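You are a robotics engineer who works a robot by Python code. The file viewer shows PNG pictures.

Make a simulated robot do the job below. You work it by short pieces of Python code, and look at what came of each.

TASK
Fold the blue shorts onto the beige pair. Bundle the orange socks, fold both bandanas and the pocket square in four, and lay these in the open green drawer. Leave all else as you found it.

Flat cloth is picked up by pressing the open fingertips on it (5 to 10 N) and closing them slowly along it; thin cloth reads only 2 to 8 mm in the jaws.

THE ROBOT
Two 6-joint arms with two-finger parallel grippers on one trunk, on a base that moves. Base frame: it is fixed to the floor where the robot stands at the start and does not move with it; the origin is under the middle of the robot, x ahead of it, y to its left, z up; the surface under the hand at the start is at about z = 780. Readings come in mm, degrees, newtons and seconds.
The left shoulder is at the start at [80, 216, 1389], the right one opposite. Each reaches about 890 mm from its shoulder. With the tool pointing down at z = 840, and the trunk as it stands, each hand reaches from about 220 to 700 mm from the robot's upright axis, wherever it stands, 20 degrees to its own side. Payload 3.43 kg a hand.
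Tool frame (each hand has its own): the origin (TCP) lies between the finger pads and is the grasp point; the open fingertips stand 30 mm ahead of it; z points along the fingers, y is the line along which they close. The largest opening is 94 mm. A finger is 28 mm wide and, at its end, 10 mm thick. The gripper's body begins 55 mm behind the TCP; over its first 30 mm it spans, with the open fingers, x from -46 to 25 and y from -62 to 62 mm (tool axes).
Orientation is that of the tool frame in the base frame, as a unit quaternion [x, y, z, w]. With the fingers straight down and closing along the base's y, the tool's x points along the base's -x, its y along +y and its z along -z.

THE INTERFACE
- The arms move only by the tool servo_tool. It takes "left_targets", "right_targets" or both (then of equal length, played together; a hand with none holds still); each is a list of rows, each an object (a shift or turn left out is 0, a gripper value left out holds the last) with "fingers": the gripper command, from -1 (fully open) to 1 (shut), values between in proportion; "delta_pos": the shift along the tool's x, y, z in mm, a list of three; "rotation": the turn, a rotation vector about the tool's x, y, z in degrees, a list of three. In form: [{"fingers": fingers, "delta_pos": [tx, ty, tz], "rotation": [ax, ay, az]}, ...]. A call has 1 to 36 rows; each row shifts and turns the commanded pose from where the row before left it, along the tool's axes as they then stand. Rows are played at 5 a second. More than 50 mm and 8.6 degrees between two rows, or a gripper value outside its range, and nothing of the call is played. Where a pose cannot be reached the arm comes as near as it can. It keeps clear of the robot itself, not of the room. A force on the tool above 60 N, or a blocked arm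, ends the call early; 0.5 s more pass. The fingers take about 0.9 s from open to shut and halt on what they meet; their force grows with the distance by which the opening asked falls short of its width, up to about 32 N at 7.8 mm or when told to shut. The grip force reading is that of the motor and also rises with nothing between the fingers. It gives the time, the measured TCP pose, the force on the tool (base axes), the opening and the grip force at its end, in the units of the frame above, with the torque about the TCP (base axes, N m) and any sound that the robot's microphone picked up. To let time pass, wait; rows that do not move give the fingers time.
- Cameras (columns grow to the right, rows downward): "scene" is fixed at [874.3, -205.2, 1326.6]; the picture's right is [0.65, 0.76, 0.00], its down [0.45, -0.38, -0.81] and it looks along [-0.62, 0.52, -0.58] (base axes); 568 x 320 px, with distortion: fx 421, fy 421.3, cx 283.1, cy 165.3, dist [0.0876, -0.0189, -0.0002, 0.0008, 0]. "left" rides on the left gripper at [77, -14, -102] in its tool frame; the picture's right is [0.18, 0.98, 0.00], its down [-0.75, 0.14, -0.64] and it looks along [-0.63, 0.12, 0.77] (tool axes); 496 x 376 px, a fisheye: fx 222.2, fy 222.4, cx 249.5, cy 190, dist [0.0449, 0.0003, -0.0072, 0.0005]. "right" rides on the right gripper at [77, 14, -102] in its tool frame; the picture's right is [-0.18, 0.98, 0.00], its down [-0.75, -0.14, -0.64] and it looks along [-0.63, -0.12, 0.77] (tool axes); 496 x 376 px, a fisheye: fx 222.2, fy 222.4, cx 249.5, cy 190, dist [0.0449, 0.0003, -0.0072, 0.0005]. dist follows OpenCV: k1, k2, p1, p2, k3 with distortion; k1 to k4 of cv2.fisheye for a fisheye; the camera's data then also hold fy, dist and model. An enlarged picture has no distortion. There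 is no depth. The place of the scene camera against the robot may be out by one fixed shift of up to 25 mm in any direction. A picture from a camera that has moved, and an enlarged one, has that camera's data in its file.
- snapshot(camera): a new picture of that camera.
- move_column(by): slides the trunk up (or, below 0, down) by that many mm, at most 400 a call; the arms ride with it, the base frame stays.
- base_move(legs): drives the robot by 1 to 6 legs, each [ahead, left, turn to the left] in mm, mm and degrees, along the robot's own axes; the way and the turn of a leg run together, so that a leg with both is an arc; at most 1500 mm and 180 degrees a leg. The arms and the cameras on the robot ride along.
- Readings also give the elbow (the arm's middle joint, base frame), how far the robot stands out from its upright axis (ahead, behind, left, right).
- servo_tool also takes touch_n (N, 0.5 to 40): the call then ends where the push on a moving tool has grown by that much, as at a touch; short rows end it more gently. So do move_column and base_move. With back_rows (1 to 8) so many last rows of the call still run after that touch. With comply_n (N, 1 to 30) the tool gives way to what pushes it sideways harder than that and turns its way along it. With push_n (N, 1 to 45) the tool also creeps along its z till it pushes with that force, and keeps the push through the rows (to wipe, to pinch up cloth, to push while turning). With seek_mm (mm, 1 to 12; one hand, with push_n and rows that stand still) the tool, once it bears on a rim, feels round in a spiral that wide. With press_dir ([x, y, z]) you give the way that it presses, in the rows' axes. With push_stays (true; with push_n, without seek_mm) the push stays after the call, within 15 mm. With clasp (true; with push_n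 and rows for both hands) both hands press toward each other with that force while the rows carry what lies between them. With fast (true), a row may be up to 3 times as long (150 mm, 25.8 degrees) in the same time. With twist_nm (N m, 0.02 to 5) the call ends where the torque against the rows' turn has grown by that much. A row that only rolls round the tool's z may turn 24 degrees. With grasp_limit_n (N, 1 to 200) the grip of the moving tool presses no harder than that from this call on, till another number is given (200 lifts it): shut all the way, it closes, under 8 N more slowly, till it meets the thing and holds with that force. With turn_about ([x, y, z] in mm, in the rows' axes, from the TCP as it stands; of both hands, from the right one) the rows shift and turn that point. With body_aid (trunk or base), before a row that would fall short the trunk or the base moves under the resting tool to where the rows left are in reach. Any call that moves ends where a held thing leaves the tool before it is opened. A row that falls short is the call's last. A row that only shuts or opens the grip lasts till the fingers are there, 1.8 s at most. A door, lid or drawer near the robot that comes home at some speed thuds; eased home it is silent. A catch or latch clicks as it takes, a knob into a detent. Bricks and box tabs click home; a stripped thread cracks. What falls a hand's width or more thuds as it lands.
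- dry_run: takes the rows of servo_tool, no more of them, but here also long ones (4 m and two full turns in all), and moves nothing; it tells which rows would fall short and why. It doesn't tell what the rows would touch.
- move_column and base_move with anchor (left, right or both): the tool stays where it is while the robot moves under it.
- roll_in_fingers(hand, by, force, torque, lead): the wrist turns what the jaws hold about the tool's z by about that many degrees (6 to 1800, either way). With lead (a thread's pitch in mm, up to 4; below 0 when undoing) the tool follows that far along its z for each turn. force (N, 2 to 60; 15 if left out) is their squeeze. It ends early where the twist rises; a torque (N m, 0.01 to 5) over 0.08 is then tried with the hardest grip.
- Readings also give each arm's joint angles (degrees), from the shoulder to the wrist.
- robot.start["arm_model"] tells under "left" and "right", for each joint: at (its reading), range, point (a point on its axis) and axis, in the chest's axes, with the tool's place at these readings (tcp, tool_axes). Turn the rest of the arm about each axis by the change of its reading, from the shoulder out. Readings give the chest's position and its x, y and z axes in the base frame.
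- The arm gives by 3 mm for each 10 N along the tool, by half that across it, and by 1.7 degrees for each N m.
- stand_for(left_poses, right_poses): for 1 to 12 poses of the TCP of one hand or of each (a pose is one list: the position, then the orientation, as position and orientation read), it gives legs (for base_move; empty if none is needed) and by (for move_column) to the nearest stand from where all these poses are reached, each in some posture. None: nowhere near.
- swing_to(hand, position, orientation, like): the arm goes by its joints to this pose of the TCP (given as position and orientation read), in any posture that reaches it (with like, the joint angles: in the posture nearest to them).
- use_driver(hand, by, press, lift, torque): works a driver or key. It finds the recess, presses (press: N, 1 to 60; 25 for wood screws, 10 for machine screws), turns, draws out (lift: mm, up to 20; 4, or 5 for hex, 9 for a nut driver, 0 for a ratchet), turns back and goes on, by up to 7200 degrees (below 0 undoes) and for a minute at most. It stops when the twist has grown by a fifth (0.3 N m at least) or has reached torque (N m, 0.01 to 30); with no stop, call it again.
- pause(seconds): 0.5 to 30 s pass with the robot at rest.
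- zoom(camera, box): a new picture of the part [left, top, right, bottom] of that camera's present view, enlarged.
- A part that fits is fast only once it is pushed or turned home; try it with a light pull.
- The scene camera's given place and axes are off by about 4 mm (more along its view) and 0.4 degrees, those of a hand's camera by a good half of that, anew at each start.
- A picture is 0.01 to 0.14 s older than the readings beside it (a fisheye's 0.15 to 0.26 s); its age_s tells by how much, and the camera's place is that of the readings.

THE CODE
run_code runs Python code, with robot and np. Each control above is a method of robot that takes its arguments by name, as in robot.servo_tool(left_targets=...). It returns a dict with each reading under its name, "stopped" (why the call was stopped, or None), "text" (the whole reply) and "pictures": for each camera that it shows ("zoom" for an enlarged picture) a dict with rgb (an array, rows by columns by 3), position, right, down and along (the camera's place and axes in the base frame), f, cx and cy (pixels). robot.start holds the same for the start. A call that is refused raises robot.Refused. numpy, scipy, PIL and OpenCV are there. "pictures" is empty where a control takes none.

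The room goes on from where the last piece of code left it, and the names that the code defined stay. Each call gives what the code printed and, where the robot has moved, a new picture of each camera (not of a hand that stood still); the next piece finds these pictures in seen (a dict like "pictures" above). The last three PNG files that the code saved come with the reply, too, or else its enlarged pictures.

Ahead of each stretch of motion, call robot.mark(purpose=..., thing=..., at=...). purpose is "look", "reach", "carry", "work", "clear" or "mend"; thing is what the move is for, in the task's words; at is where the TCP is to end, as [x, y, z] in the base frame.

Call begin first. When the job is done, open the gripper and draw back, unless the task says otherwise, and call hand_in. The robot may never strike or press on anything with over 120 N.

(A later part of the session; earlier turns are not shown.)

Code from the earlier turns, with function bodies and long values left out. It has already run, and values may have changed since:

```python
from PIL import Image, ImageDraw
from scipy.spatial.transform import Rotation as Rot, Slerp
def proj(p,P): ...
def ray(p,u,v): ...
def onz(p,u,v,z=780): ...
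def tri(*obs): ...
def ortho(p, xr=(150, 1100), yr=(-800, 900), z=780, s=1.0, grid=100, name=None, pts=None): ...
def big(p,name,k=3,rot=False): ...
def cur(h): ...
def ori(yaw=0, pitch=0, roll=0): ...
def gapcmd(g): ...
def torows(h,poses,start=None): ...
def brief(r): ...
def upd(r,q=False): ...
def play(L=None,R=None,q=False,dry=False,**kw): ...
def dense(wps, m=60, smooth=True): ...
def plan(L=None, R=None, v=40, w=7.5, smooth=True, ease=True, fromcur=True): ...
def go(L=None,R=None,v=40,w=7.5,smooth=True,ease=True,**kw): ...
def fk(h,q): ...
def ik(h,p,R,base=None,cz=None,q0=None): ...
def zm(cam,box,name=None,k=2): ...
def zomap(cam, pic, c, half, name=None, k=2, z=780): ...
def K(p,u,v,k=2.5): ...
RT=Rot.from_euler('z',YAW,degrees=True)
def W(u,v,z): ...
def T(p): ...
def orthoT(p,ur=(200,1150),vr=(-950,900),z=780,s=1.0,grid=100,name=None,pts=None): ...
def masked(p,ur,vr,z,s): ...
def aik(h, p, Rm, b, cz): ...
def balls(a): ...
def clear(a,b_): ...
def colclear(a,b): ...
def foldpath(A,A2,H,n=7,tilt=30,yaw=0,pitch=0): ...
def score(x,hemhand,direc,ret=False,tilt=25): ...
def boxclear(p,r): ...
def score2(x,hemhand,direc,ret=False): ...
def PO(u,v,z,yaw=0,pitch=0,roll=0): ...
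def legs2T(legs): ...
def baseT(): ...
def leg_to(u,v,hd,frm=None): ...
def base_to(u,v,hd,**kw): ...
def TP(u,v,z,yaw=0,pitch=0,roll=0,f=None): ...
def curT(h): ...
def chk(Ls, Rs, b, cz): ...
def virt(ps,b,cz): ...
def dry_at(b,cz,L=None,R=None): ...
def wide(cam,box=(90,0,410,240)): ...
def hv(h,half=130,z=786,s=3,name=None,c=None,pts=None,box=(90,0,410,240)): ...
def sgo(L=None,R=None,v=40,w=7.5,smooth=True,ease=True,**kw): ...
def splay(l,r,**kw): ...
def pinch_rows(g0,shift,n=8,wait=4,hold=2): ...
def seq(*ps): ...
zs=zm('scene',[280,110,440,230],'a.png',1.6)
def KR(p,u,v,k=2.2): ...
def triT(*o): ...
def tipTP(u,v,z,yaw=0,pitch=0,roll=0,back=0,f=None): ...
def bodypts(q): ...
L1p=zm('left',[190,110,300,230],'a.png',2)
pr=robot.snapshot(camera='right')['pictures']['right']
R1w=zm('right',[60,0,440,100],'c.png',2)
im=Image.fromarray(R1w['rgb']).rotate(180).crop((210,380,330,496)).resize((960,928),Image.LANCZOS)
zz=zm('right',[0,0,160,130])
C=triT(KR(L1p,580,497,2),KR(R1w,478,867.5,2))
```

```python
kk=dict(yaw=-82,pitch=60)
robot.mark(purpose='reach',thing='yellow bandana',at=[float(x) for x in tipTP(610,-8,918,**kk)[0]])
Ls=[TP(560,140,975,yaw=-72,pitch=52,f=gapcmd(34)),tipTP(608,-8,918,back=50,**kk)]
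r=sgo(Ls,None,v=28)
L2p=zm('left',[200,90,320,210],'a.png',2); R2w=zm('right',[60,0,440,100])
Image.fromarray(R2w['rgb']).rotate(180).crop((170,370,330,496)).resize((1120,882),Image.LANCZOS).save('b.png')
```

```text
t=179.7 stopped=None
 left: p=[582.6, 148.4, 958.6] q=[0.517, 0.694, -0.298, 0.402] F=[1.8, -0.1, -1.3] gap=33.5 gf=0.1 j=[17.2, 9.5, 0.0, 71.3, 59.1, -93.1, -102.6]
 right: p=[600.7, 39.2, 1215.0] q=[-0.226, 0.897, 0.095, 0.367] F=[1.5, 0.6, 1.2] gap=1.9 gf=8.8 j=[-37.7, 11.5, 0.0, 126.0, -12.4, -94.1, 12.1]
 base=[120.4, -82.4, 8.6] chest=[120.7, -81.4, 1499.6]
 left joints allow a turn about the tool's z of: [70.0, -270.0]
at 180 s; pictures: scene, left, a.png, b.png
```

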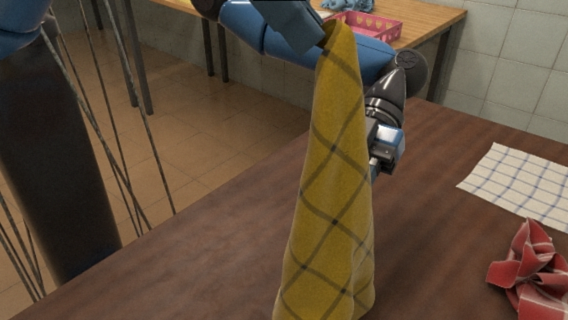

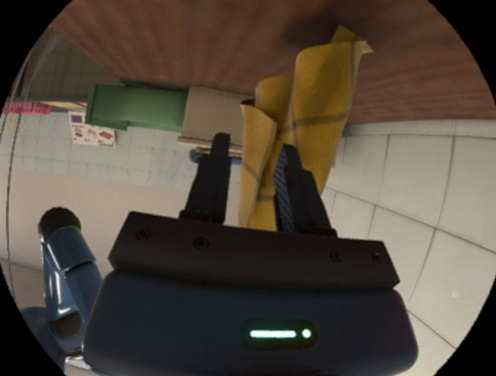

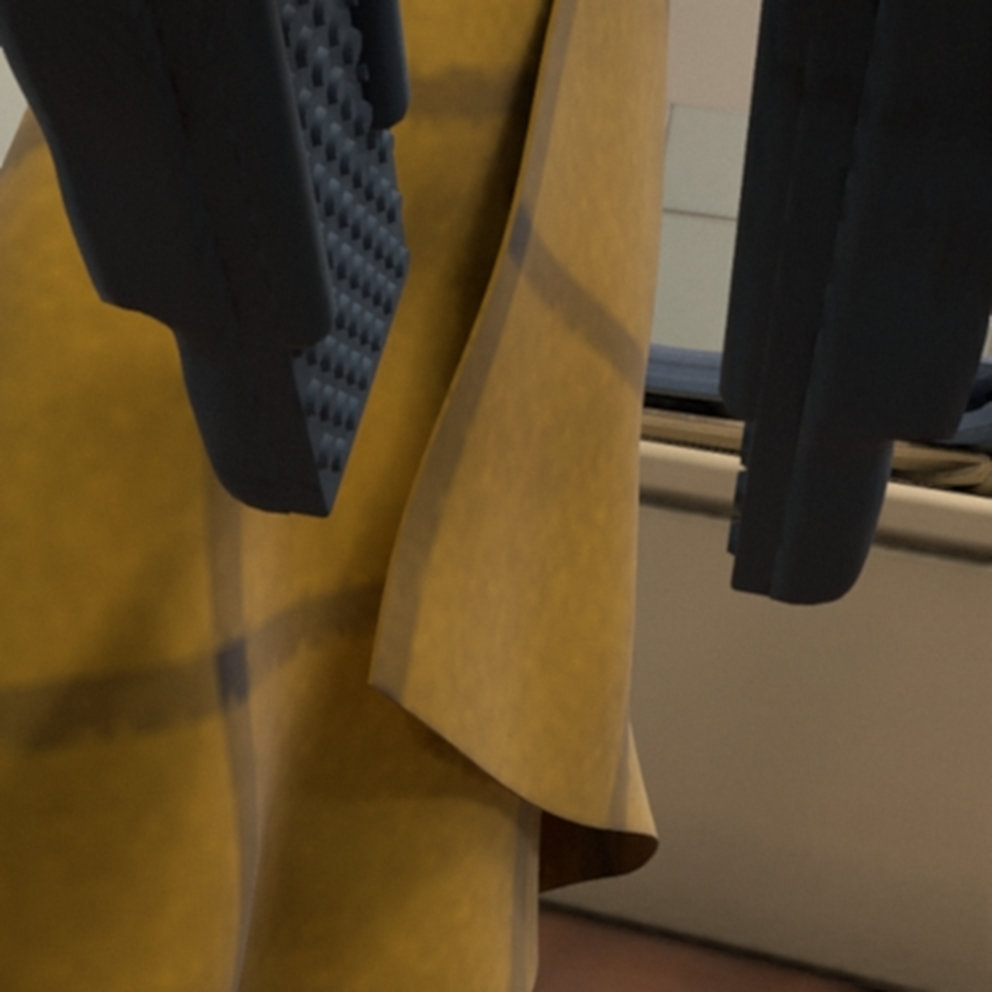

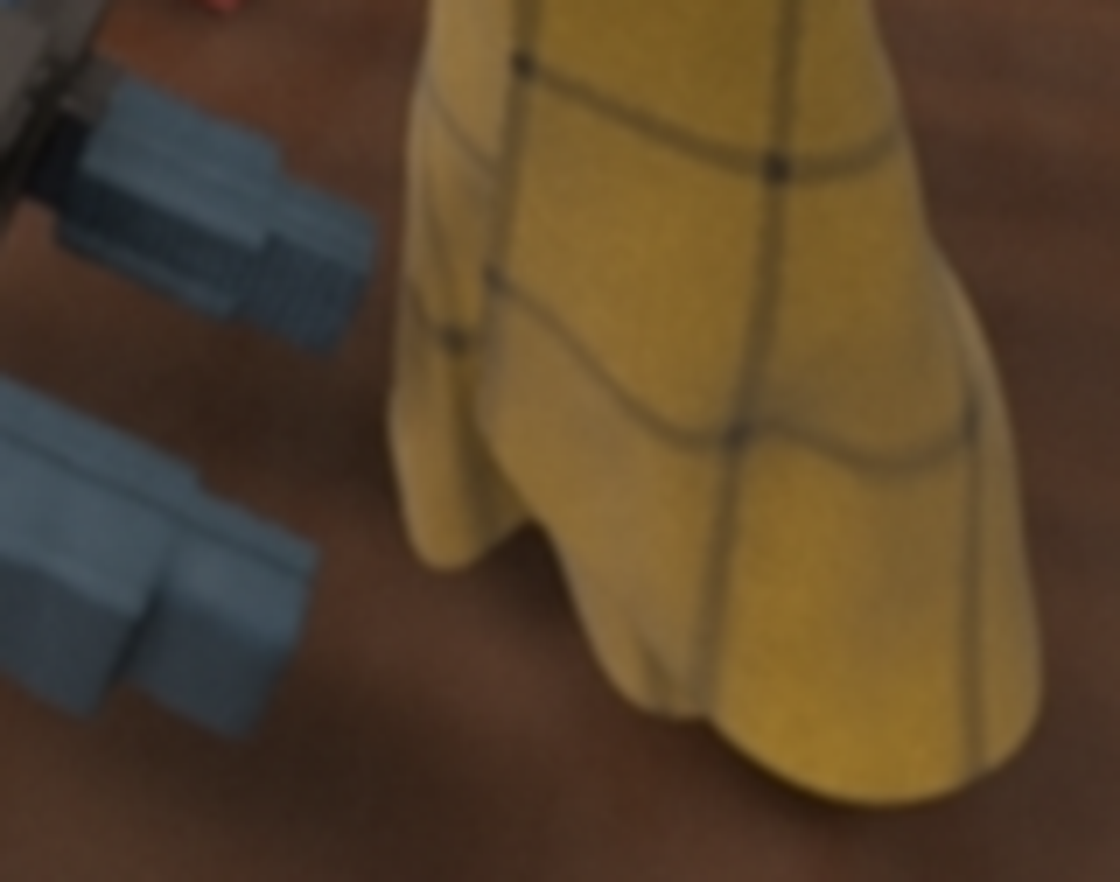

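```python
def intool(h,X): p,R=cur(h); return R.inv().apply(np.asarray(X)-p).round(1)
for n,a,b in(('corner',(580,497),(370,683)),('cross',(665,252),(520,238)),('inner',(507,488),(232,672)),('bottom',(783,575),(617,824))):
    X,res=tri(KR(L1p,*a,2),KR(L2p,*b,2)); print(n,T(X),res,intool('left',X))
```

```text
corner [627.1   4.  912.5] [1.3 1.3] [ 9.9 20.5 75.2]
cross [621.6  -5.7 964.2] [1. 1.] [-39.3  13.7  57.1]
inner [639.   13.4 912.3] [1.3 1.3] [13.9 33.6 68.7]
bottom [608.1 -49.5 892.6] [1.3 1.3] [  2.1  -6.  128.7]
at 180 s; pictures: none, as the robot has not moved
```

```python
def rel(h,d,rot=None,f=None):
    p,R=cur(h); return (p+R.apply(d),R*Rot.from_rotvec(rot,degrees=True) if rot is not None else R,f)
r=sgo([rel('left',[0,6.5,20]),rel('left',[0,6.5,45]),rel('left',[0,5.5,62])],None,v=14)
L3p=zm('left',[200,90,320,210],'a.png',2); R2w=zm('right',[60,0,440,100])
Image.fromarray(R2w['rgb']).rotate(180).crop((170,370,330,496)).resize((1120,882),Image.LANCZOS).save('b.png')
```

```text
t=181.3 stopped=None
 left: p=[603.1, 98.3, 927.1] q=[0.517, 0.694, -0.299, 0.402] F=[1.4, -1.5, -0.3] gap=33.5 gf=0.1 j=[9.5, 11.5, 0.0, 62.6, 60.8, -83.2, -104.5]
 right: p=[600.5, 39.2, 1215.1] q=[-0.226, 0.897, 0.094, 0.368] F=[1.9, 0.7, 1.4] gap=1.9 gf=9.1 j=[-37.7, 11.5, 0.0, 126.0, -12.4, -94.1, 12.1]
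 base=[120.4, -82.4, 8.6] chest=[120.5, -81.3, 1499.6]
 left joints allow a turn about the tool's z of: [60.0, -270.0]
at 182 s; pictures: scene, left, a.png, b.png
```

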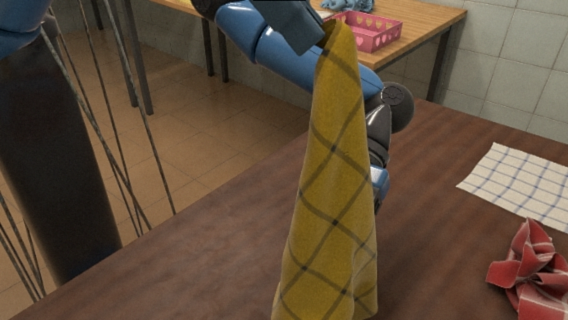

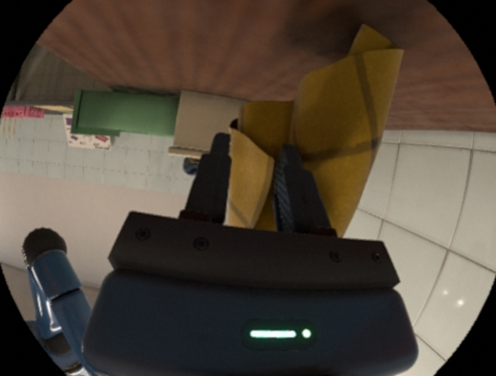

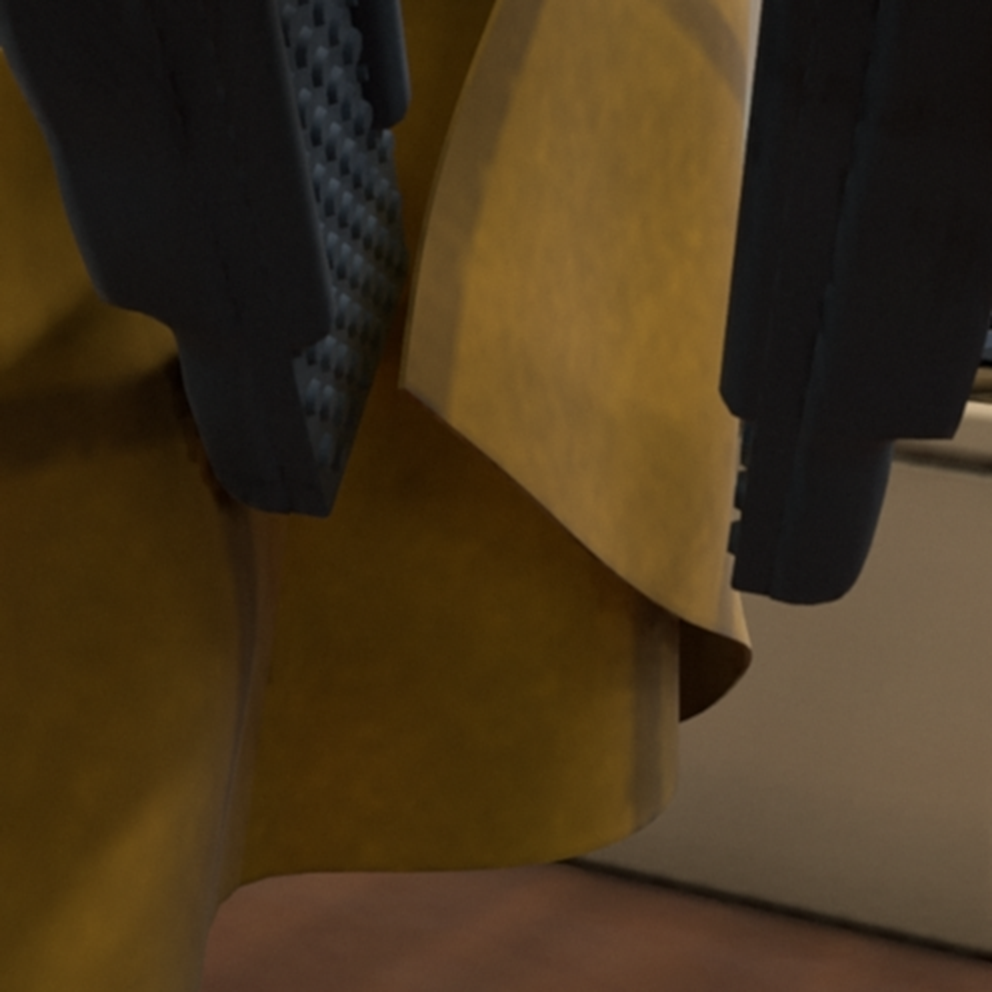

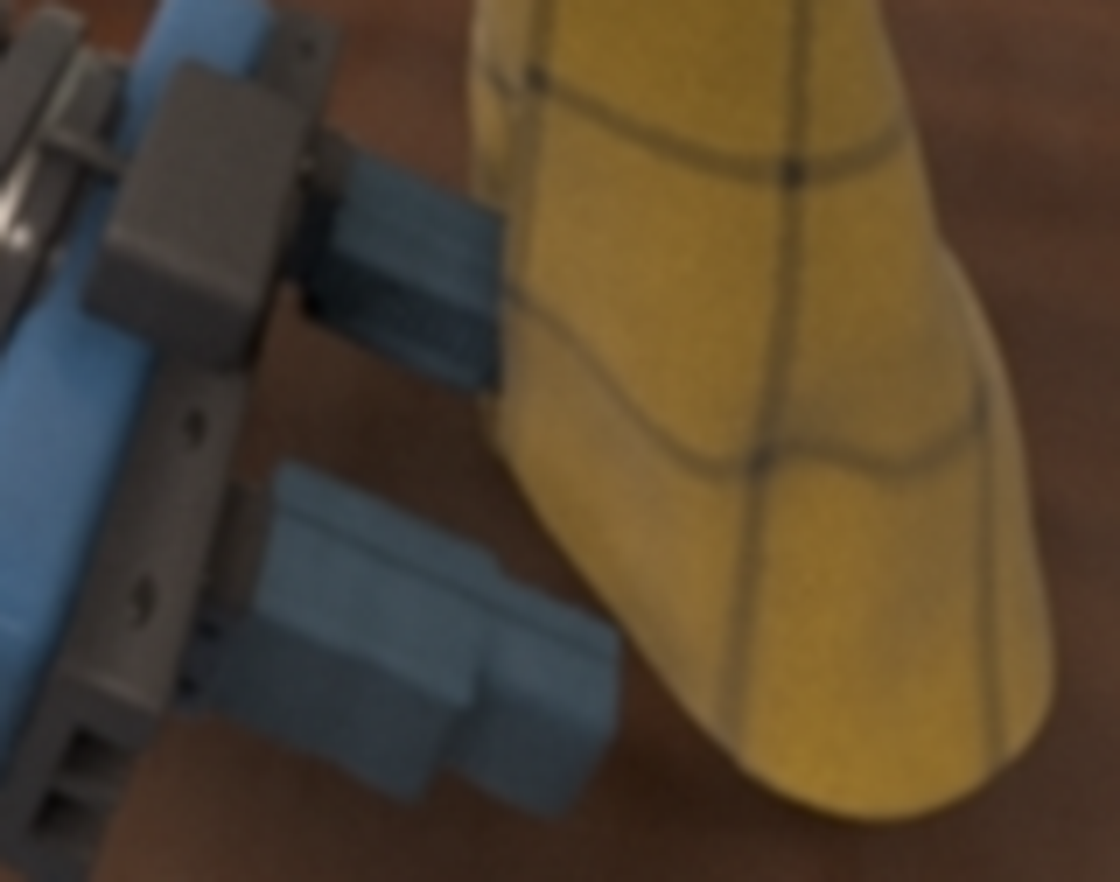

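```python
play([rel('left',[2,2,5],f=gapcmd(22)),rel('left',[3,4,6],f=gapcmd(10)),rel('left',[3,5,6],f=1),rel('left',[3,5,6],f=1),rel('left',[3,5,6],f=1)],None)
robot.mark(purpose='work',thing='yellow bandana',at=[float(x) for x in W(690,100,1135)])
Ls=[TP(620,55,975,yaw=-86,pitch=45,roll=8),TP(650,92,1070,yaw=-90,pitch=22,roll=20),TP(690,98,1135,yaw=-90,pitch=8,roll=30)]
Rs=[TP(615,-85,1195,yaw=42,pitch=36,roll=-12),TP(650,-140,1160,yaw=70,pitch=18,roll=-24),TP(690,-168,1135,yaw=90,pitch=0,roll=-30)]
r=sgo(Ls,Rs,v=25); robot.pause(seconds=0.5)
big(robot.snapshot(camera='scene')['pictures']['scene'],'a.png',2.5); zm('left',[60,0,440,200],'b.png',1.8); zm('right',[60,0,440,200],'c.png',1.8)
```

```text
t=183.2 stopped=None
 left: p=[609.2, 96.4, 921.3] q=[0.517, 0.694, -0.299, 0.402] F=[2.5, 0.7, -1.1] gap=5.7 gf=22.8 j=[9.0, 13.1, 0.0, 59.3, 61.1, -82.0, -105.8]
 right: p=[600.6, 39.2, 1215.1] q=[-0.226, 0.897, 0.094, 0.368] F=[1.9, 0.6, 1.5] gap=1.9 gf=8.7 j=[-37.7, 11.5, 0.0, 126.0, -12.4, -94.1, 12.1]
 base=[120.4, -82.4, 8.6] chest=[120.5, -81.4, 1499.6]
 left joints allow a turn about the tool's z of: [60.0, -270.0]
t=186.4 stopped=None
 left: p=[668.3, 198.9, 1135.7] q=[0.615, 0.742, 0.15, 0.22] F=[2.0, -1.3, -0.5] gap=5.4 gf=23.3 j=[0.8, 13.7, 0.0, 112.0, 7.4, -95.6, -85.9]
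 right: p=[707.9, -63.6, 1135.6] q=[0.733, -0.628, 0.173, -0.197] F=[1.0, -0.5, 2.7] gap=1.9 gf=8.2 j=[-20.1, 17.2, 0.0, 107.0, -10.2, -95.3, -73.7]
 base=[120.4, -82.4, 8.6] chest=[120.4, -81.4, 1499.6]
 left joints allow a turn about the tool's z of: [80.0, -250.0] | right joints allow a turn about the tool's z of: [240.0, -90.0]
at 188 s; pictures: scene, right, left, a.png, b.png, c.png
```

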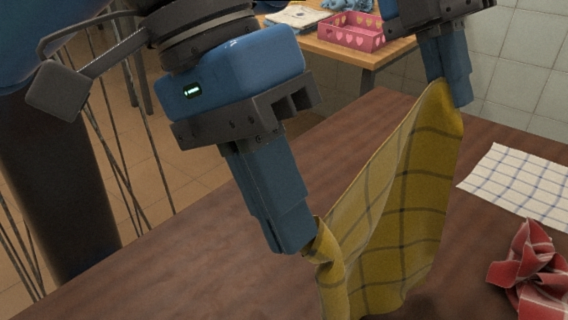

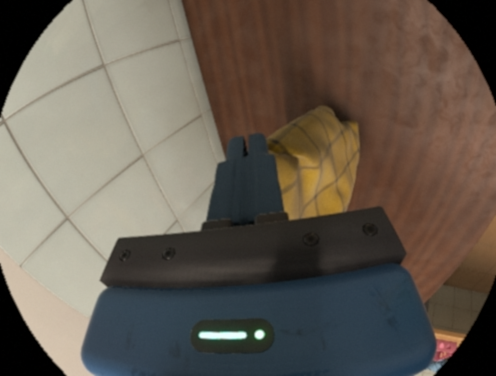

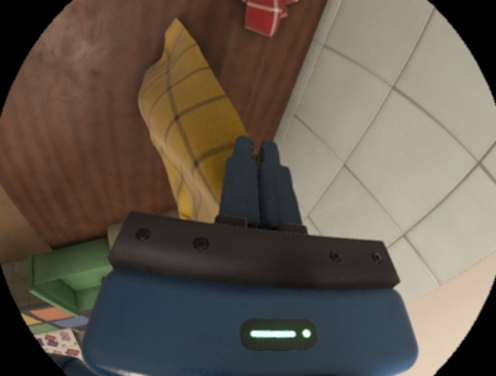

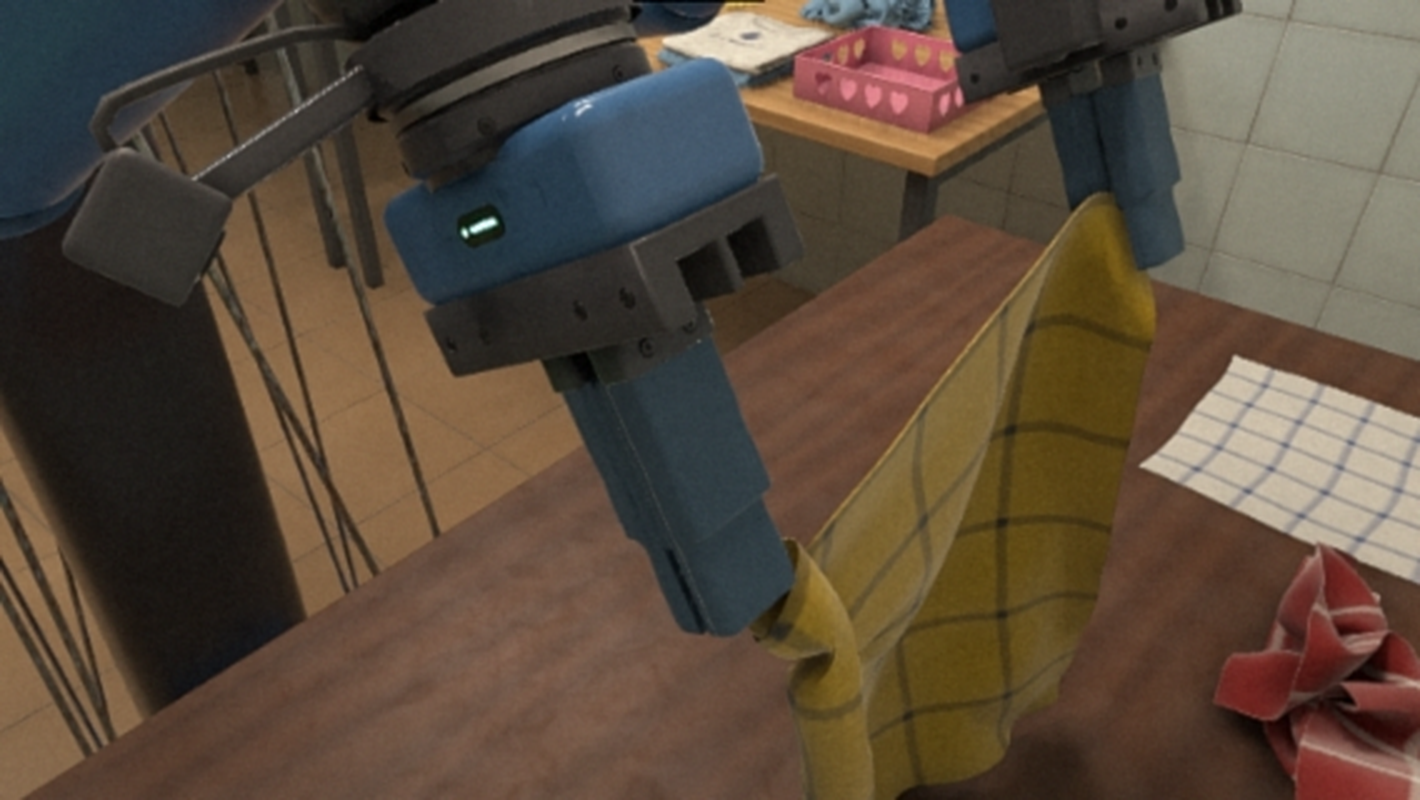

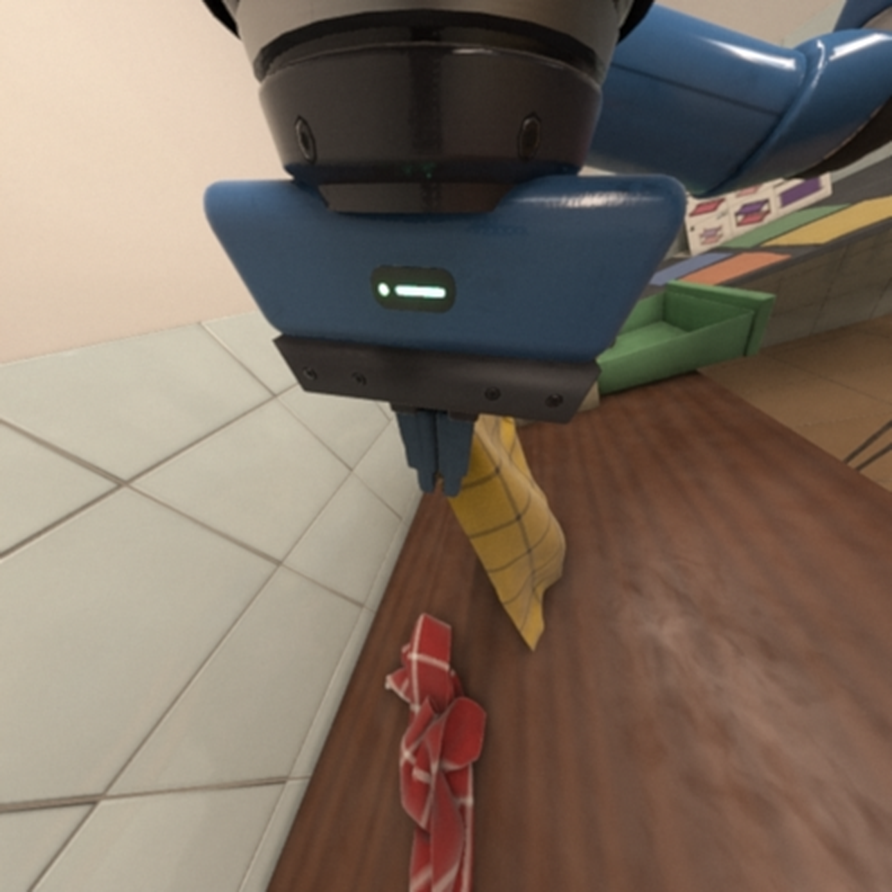

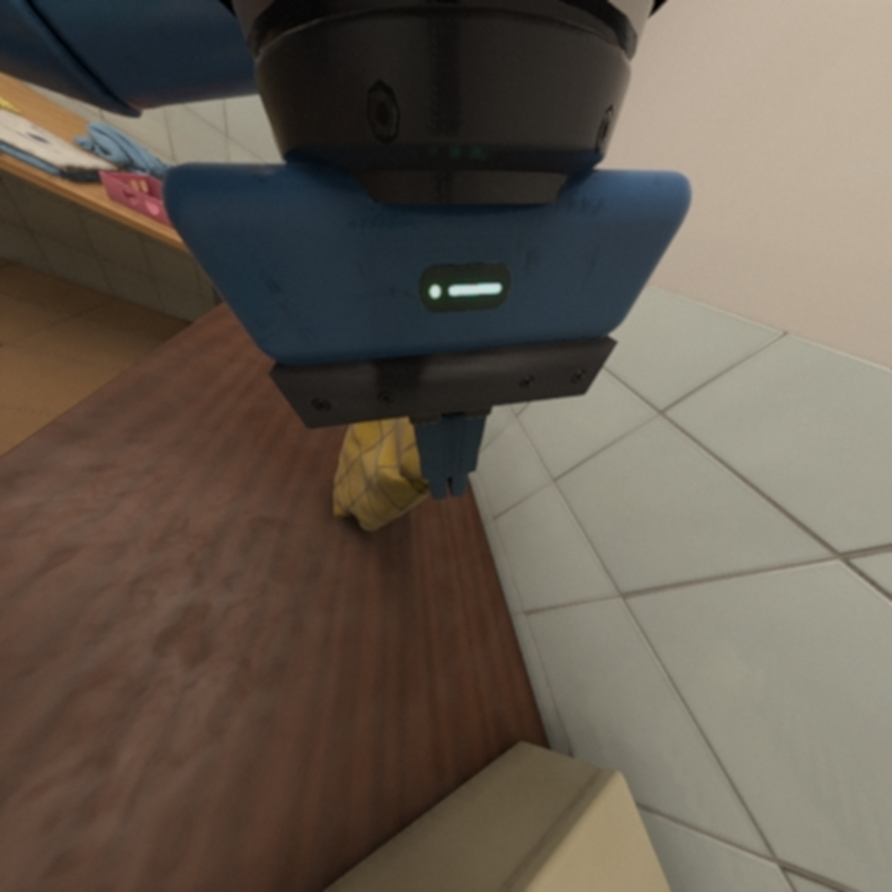

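```python
zm('scene',[270,170,400,320],'a.png',2.2); zm('right',[250,90,380,230],'b.png',2); zm('left',[110,0,280,230],'c.png',2)
```

```text
at 192 s; pictures: a.png, b.png, c.png
```

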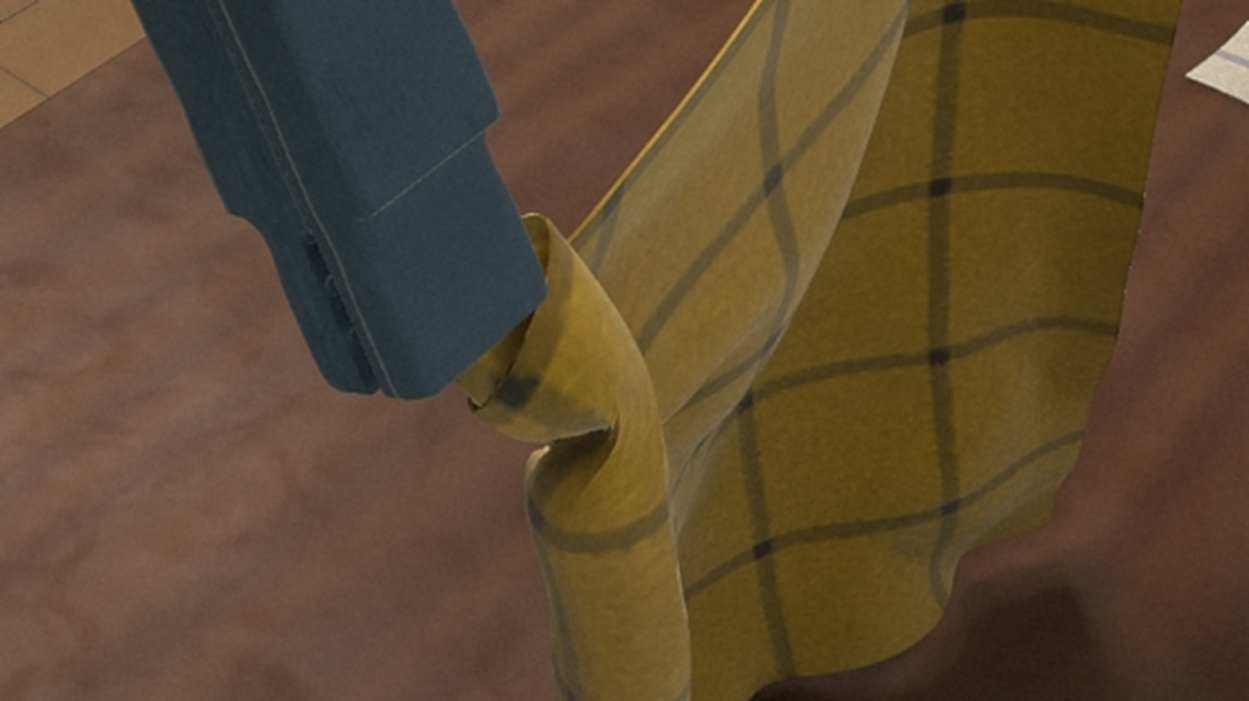

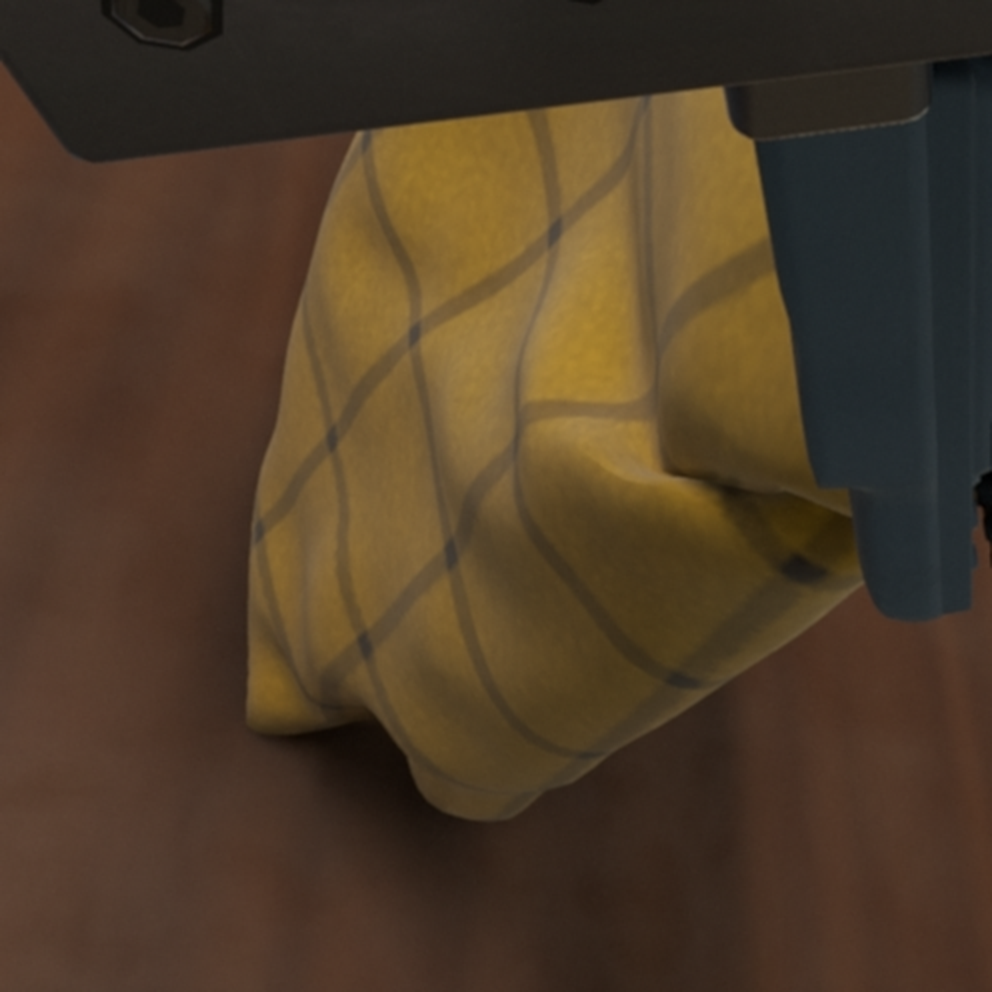

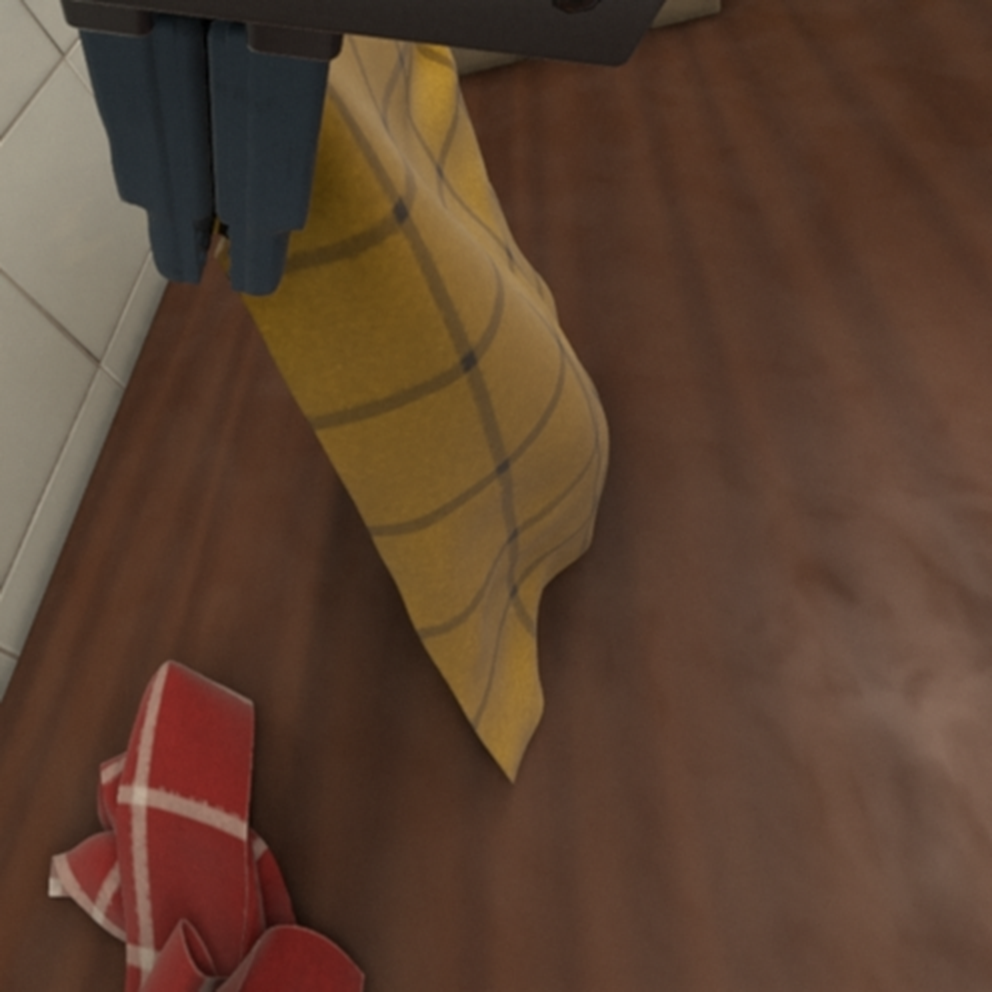

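```python
robot.mark(purpose='work',thing='yellow bandana',at=[float(x) for x in W(690,-168,1135)])
rows=[{'rotation':[0,0,a]} for a in (10,20,20,20,20,20,20,20,10)]
print(robot.dry_run(right_targets=rows)['text'])
r=upd(robot.servo_tool(right_targets=rows)); robot.pause(seconds=0.5)
big(robot.snapshot(camera='scene')['pictures']['scene'],'a.png',2.5); zm('left',[110,0,280,230],'c.png',1.6)
```

```text
every row is in reach
t=194.5 stopped=None
 left: p=[668.4, 198.8, 1135.7] q=[0.615, 0.742, 0.15, 0.22] F=[2.3, -0.1, 0.6] gap=5.7 gf=23.7 j=[0.8, 13.7, 0.0, 112.0, 7.5, -95.6, -85.9]
 right: p=[708.7, -64.1, 1135.2] q=[0.49, 0.832, 0.166, 0.203] F=[1.8, 1.8, 0.9] gap=1.9 gf=8.4 j=[-20.0, 17.2, 0.0, 107.0, -10.0, -95.2, 86.0]
 base=[120.4, -82.4, 8.6] chest=[120.5, -81.6, 1499.6]
 right joints allow a turn about the tool's z of: [80.0, -250.0]
at 196 s; pictures: scene, right, a.png, c.png
```

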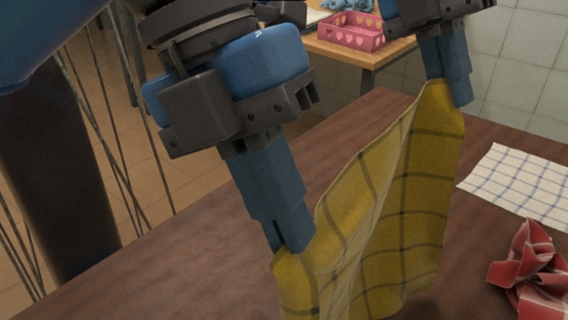

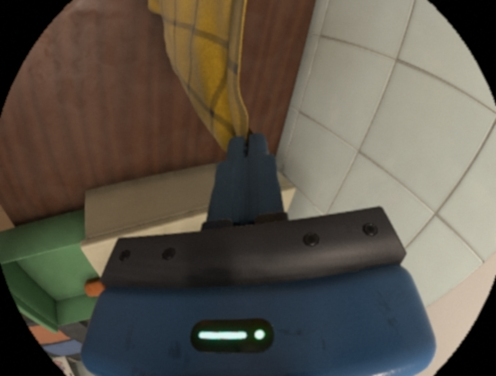

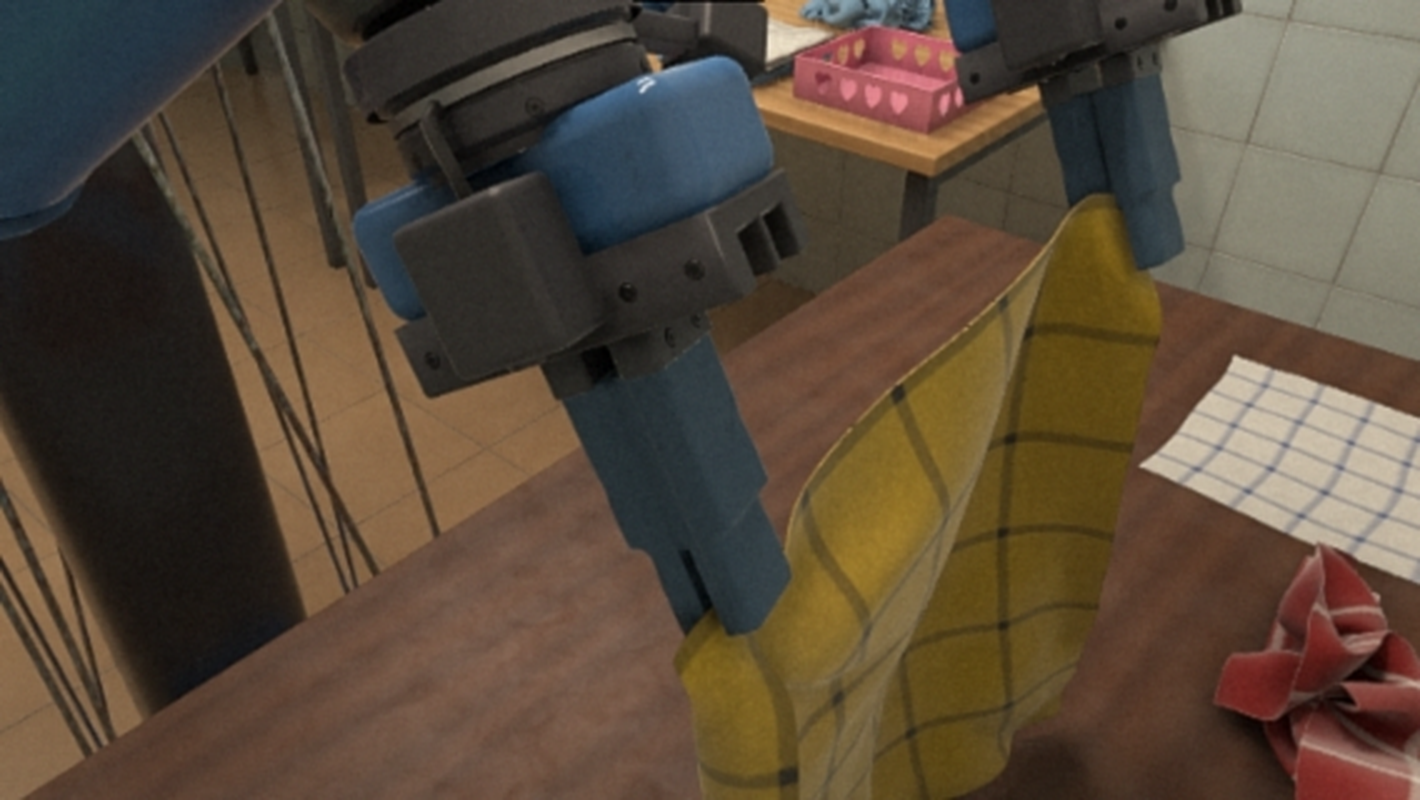

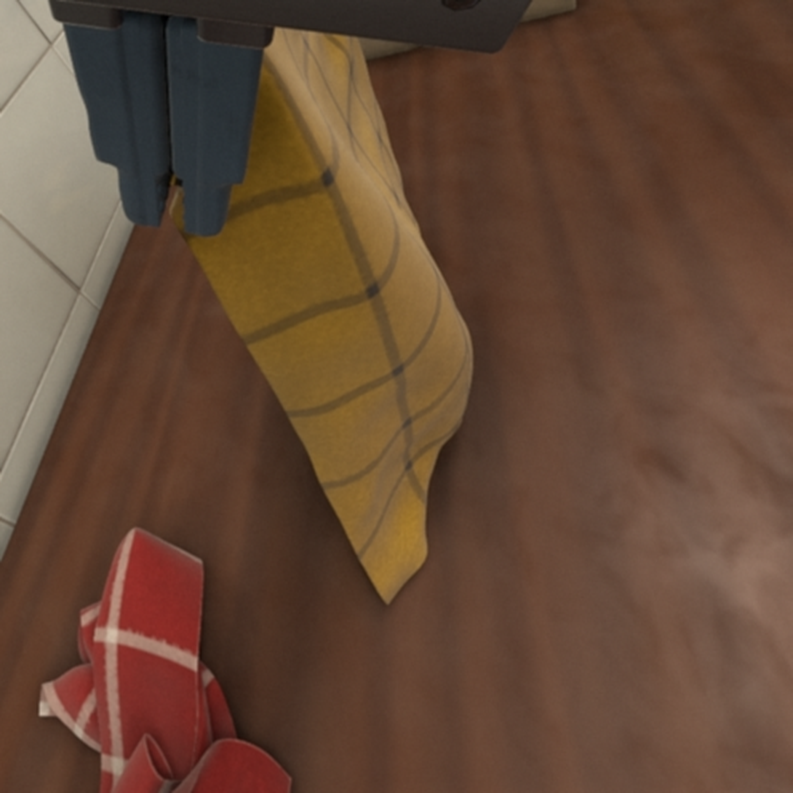

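```python
p,R=cur('right')
Rs=[(p+RT.apply([0,-18*t,0]),R*Rot.from_rotvec([0,0,65*t],degrees=True),None) for t in np.linspace(0,1,9)[1:]]
r=splay(None,Rs); robot.pause(seconds=0.5)
big(robot.snapshot(camera='scene')['pictures']['scene'],'a.png',2.5); zm('right',[60,0,440,100],'b.png',2); zm('left',[110,0,280,230],'c.png',1.6)
```

```text
t=200.8 stopped=None
 left: p=[668.4, 199.0, 1135.7] q=[0.615, 0.742, 0.15, 0.22] F=[5.1, -1.6, 1.6] gap=5.7 gf=23.2 j=[0.8, 13.7, 0.0, 112.0, 7.5, -95.6, -85.9]
 right: p=[711.1, -82.1, 1135.5] q=[0.861, 0.436, 0.25, 0.08] F=[1.5, 1.2, 0.6] gap=1.9 gf=8.1 j=[-17.5, 16.4, 0.0, 108.3, -8.5, -95.3, 149.3]
 base=[120.4, -82.4, 8.6] chest=[120.5, -81.4, 1499.6]
 right joints allow a turn about the tool's z of: [20.0, -320.0]
at 203 s; pictures: scene, right, a.png, b.png, c.png
```

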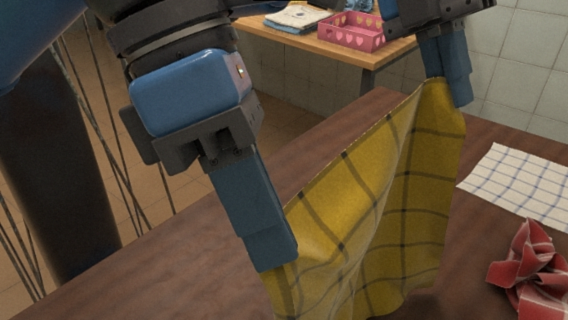

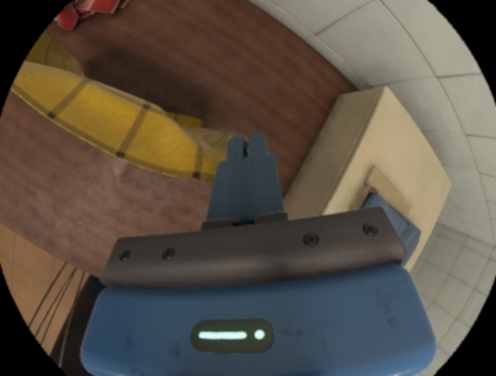

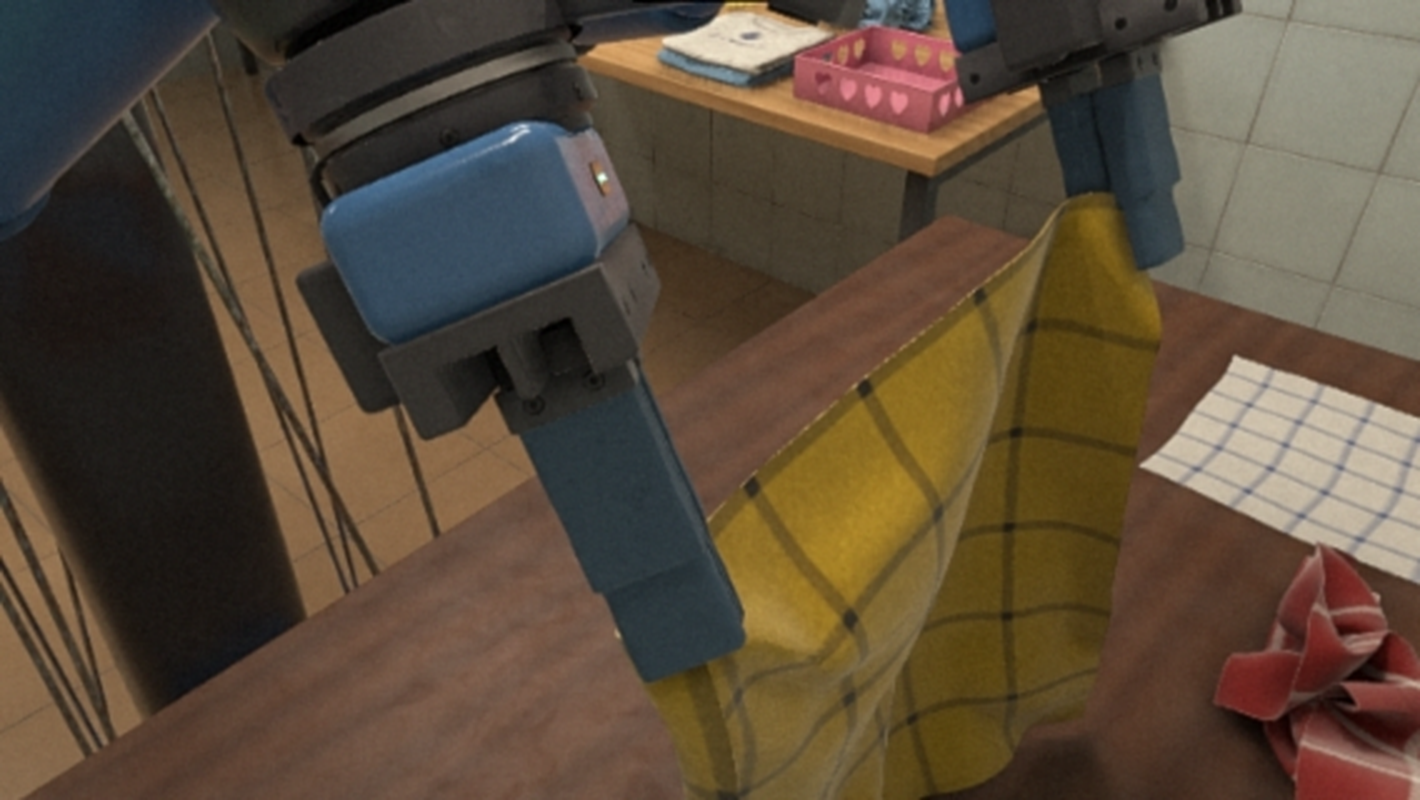

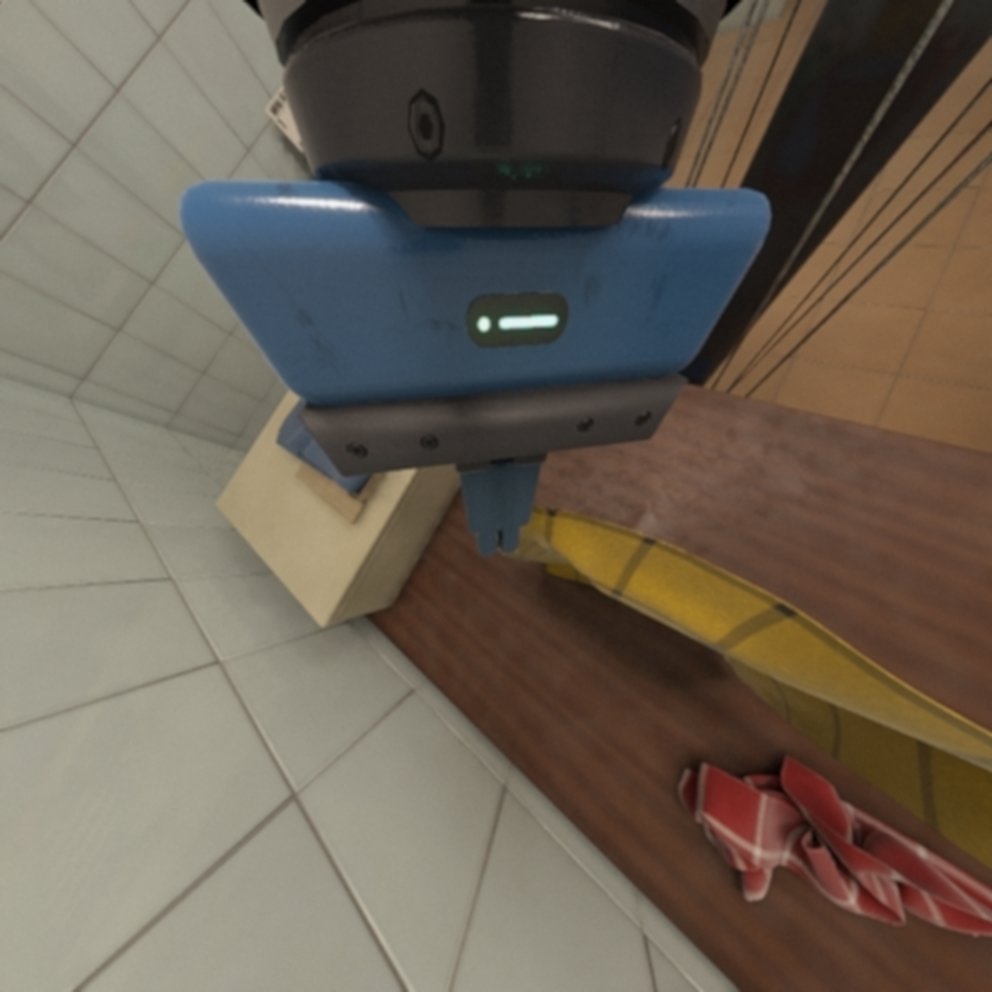

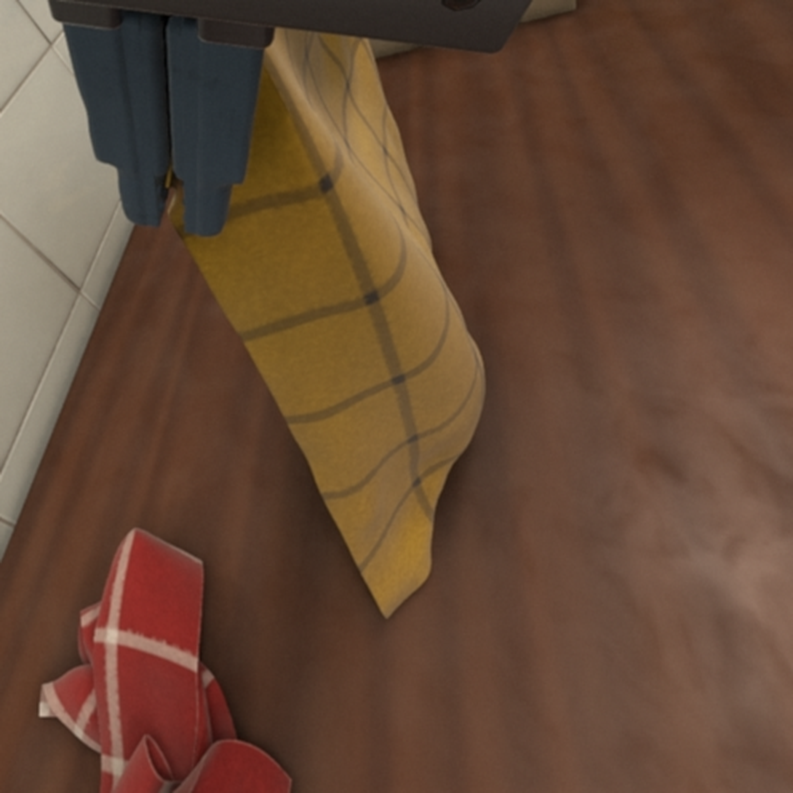

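```python
zz=zm('right',[340,140,450,270]); orthoT(zz,(480,950),(-840,-380),z=965,s=1.5,grid=50,name='c.png')
pl,Rl=cur('left');pr,Rr=cur('right')
def tiltv(R,a): return Rot.from_rotvec(RT.apply([0,-np.radians(a),0]))*R
vl=curT('left')[1]-20; vr=curT('right')[1]-22
pp=[(785,1135,5,0),(745,1092,10,-5),(650,990,13,-12),(555,885,15,-20),(470,816,15,-25)]
Ls=[(W(u,vl,z),tiltv(Rl,a),None) for u,z,a,t in pp]; Rs=[(W(u,vr,z),tiltv(Rr,a)*Rot.from_rotvec([0,0,t],degrees=True),None) for u,z,a,t in pp]
chk(Ls,Rs,baseT(),1500)
robot.mark(purpose='work',thing='yellow bandana',at=[float(x) for x in Rs[-1][0]])
r=sgo(Ls,Rs,v=30)
zs=robot.snapshot(camera='scene')['pictures']['scene']; big(zs,'a.png',2.5); zm('left',[60,0,440,200],'b.png',1.8)
```

```text
L [ 785.   78. 1135.] [-2. 30. 88. 83.] vio 0 R [ 785.  -208.3 1135. ] [12. 32. 86. 82.] vio 0 arm-arm 159 col 130 box 232
L [ 745.   78. 1092.] [-2. 19. 94. 73.] vio 0 R [ 745.  -208.3 1092. ] [14. 21. 92. 73.] vio 0 arm-arm 159 col 97 box 202
L [650.  78. 990.] [-2.  1. 96. 54.] vio 0 R [ 650.  -208.3  990. ] [18.  3. 94. 56.] vio 0 arm-arm 153 col 61 box 168
L [555.  78. 885.] [ -3. -12.  87.  31.] vio 0 R [ 555.  -208.3  885. ] [25. -9. 85. 38.] vio 0 arm-arm 145 col 50 box 151
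L [470.  78. 816.] [ -6. -18.  77.  14.] vio 0 R [ 470.  -208.3  816. ] [ 38. -14.  75.  33.] vio 0 arm-arm 140 col 55 box 122
Traceback (most recent call last):
  File "code75", line 10, in <module>
    r=sgo(Ls,Rs,v=30)
  File "code25", line 3, in sgo
    l,r=plan(L,R,v,w,smooth,ease); return splay(l,r,**kw)
                                          ~~~~~^^^^^^^^^^
  File "code25", line 11, in splay
    if 'every row is in reach' not in t: raise RuntimeError(t)
                                         ^^^^^^^^^^^^^^^^^^^^^
RuntimeError: right hand would fall short: row 19, 20 (row 19: joint 6 at its end (1 is at the shoulder); short by 21.0 mm and 1.0 degrees; another posture of the arm reaches the last pose; with body_aid the robot looks for a place from which the rows are in reach)
at 206 s; pictures: scene, c.png
```

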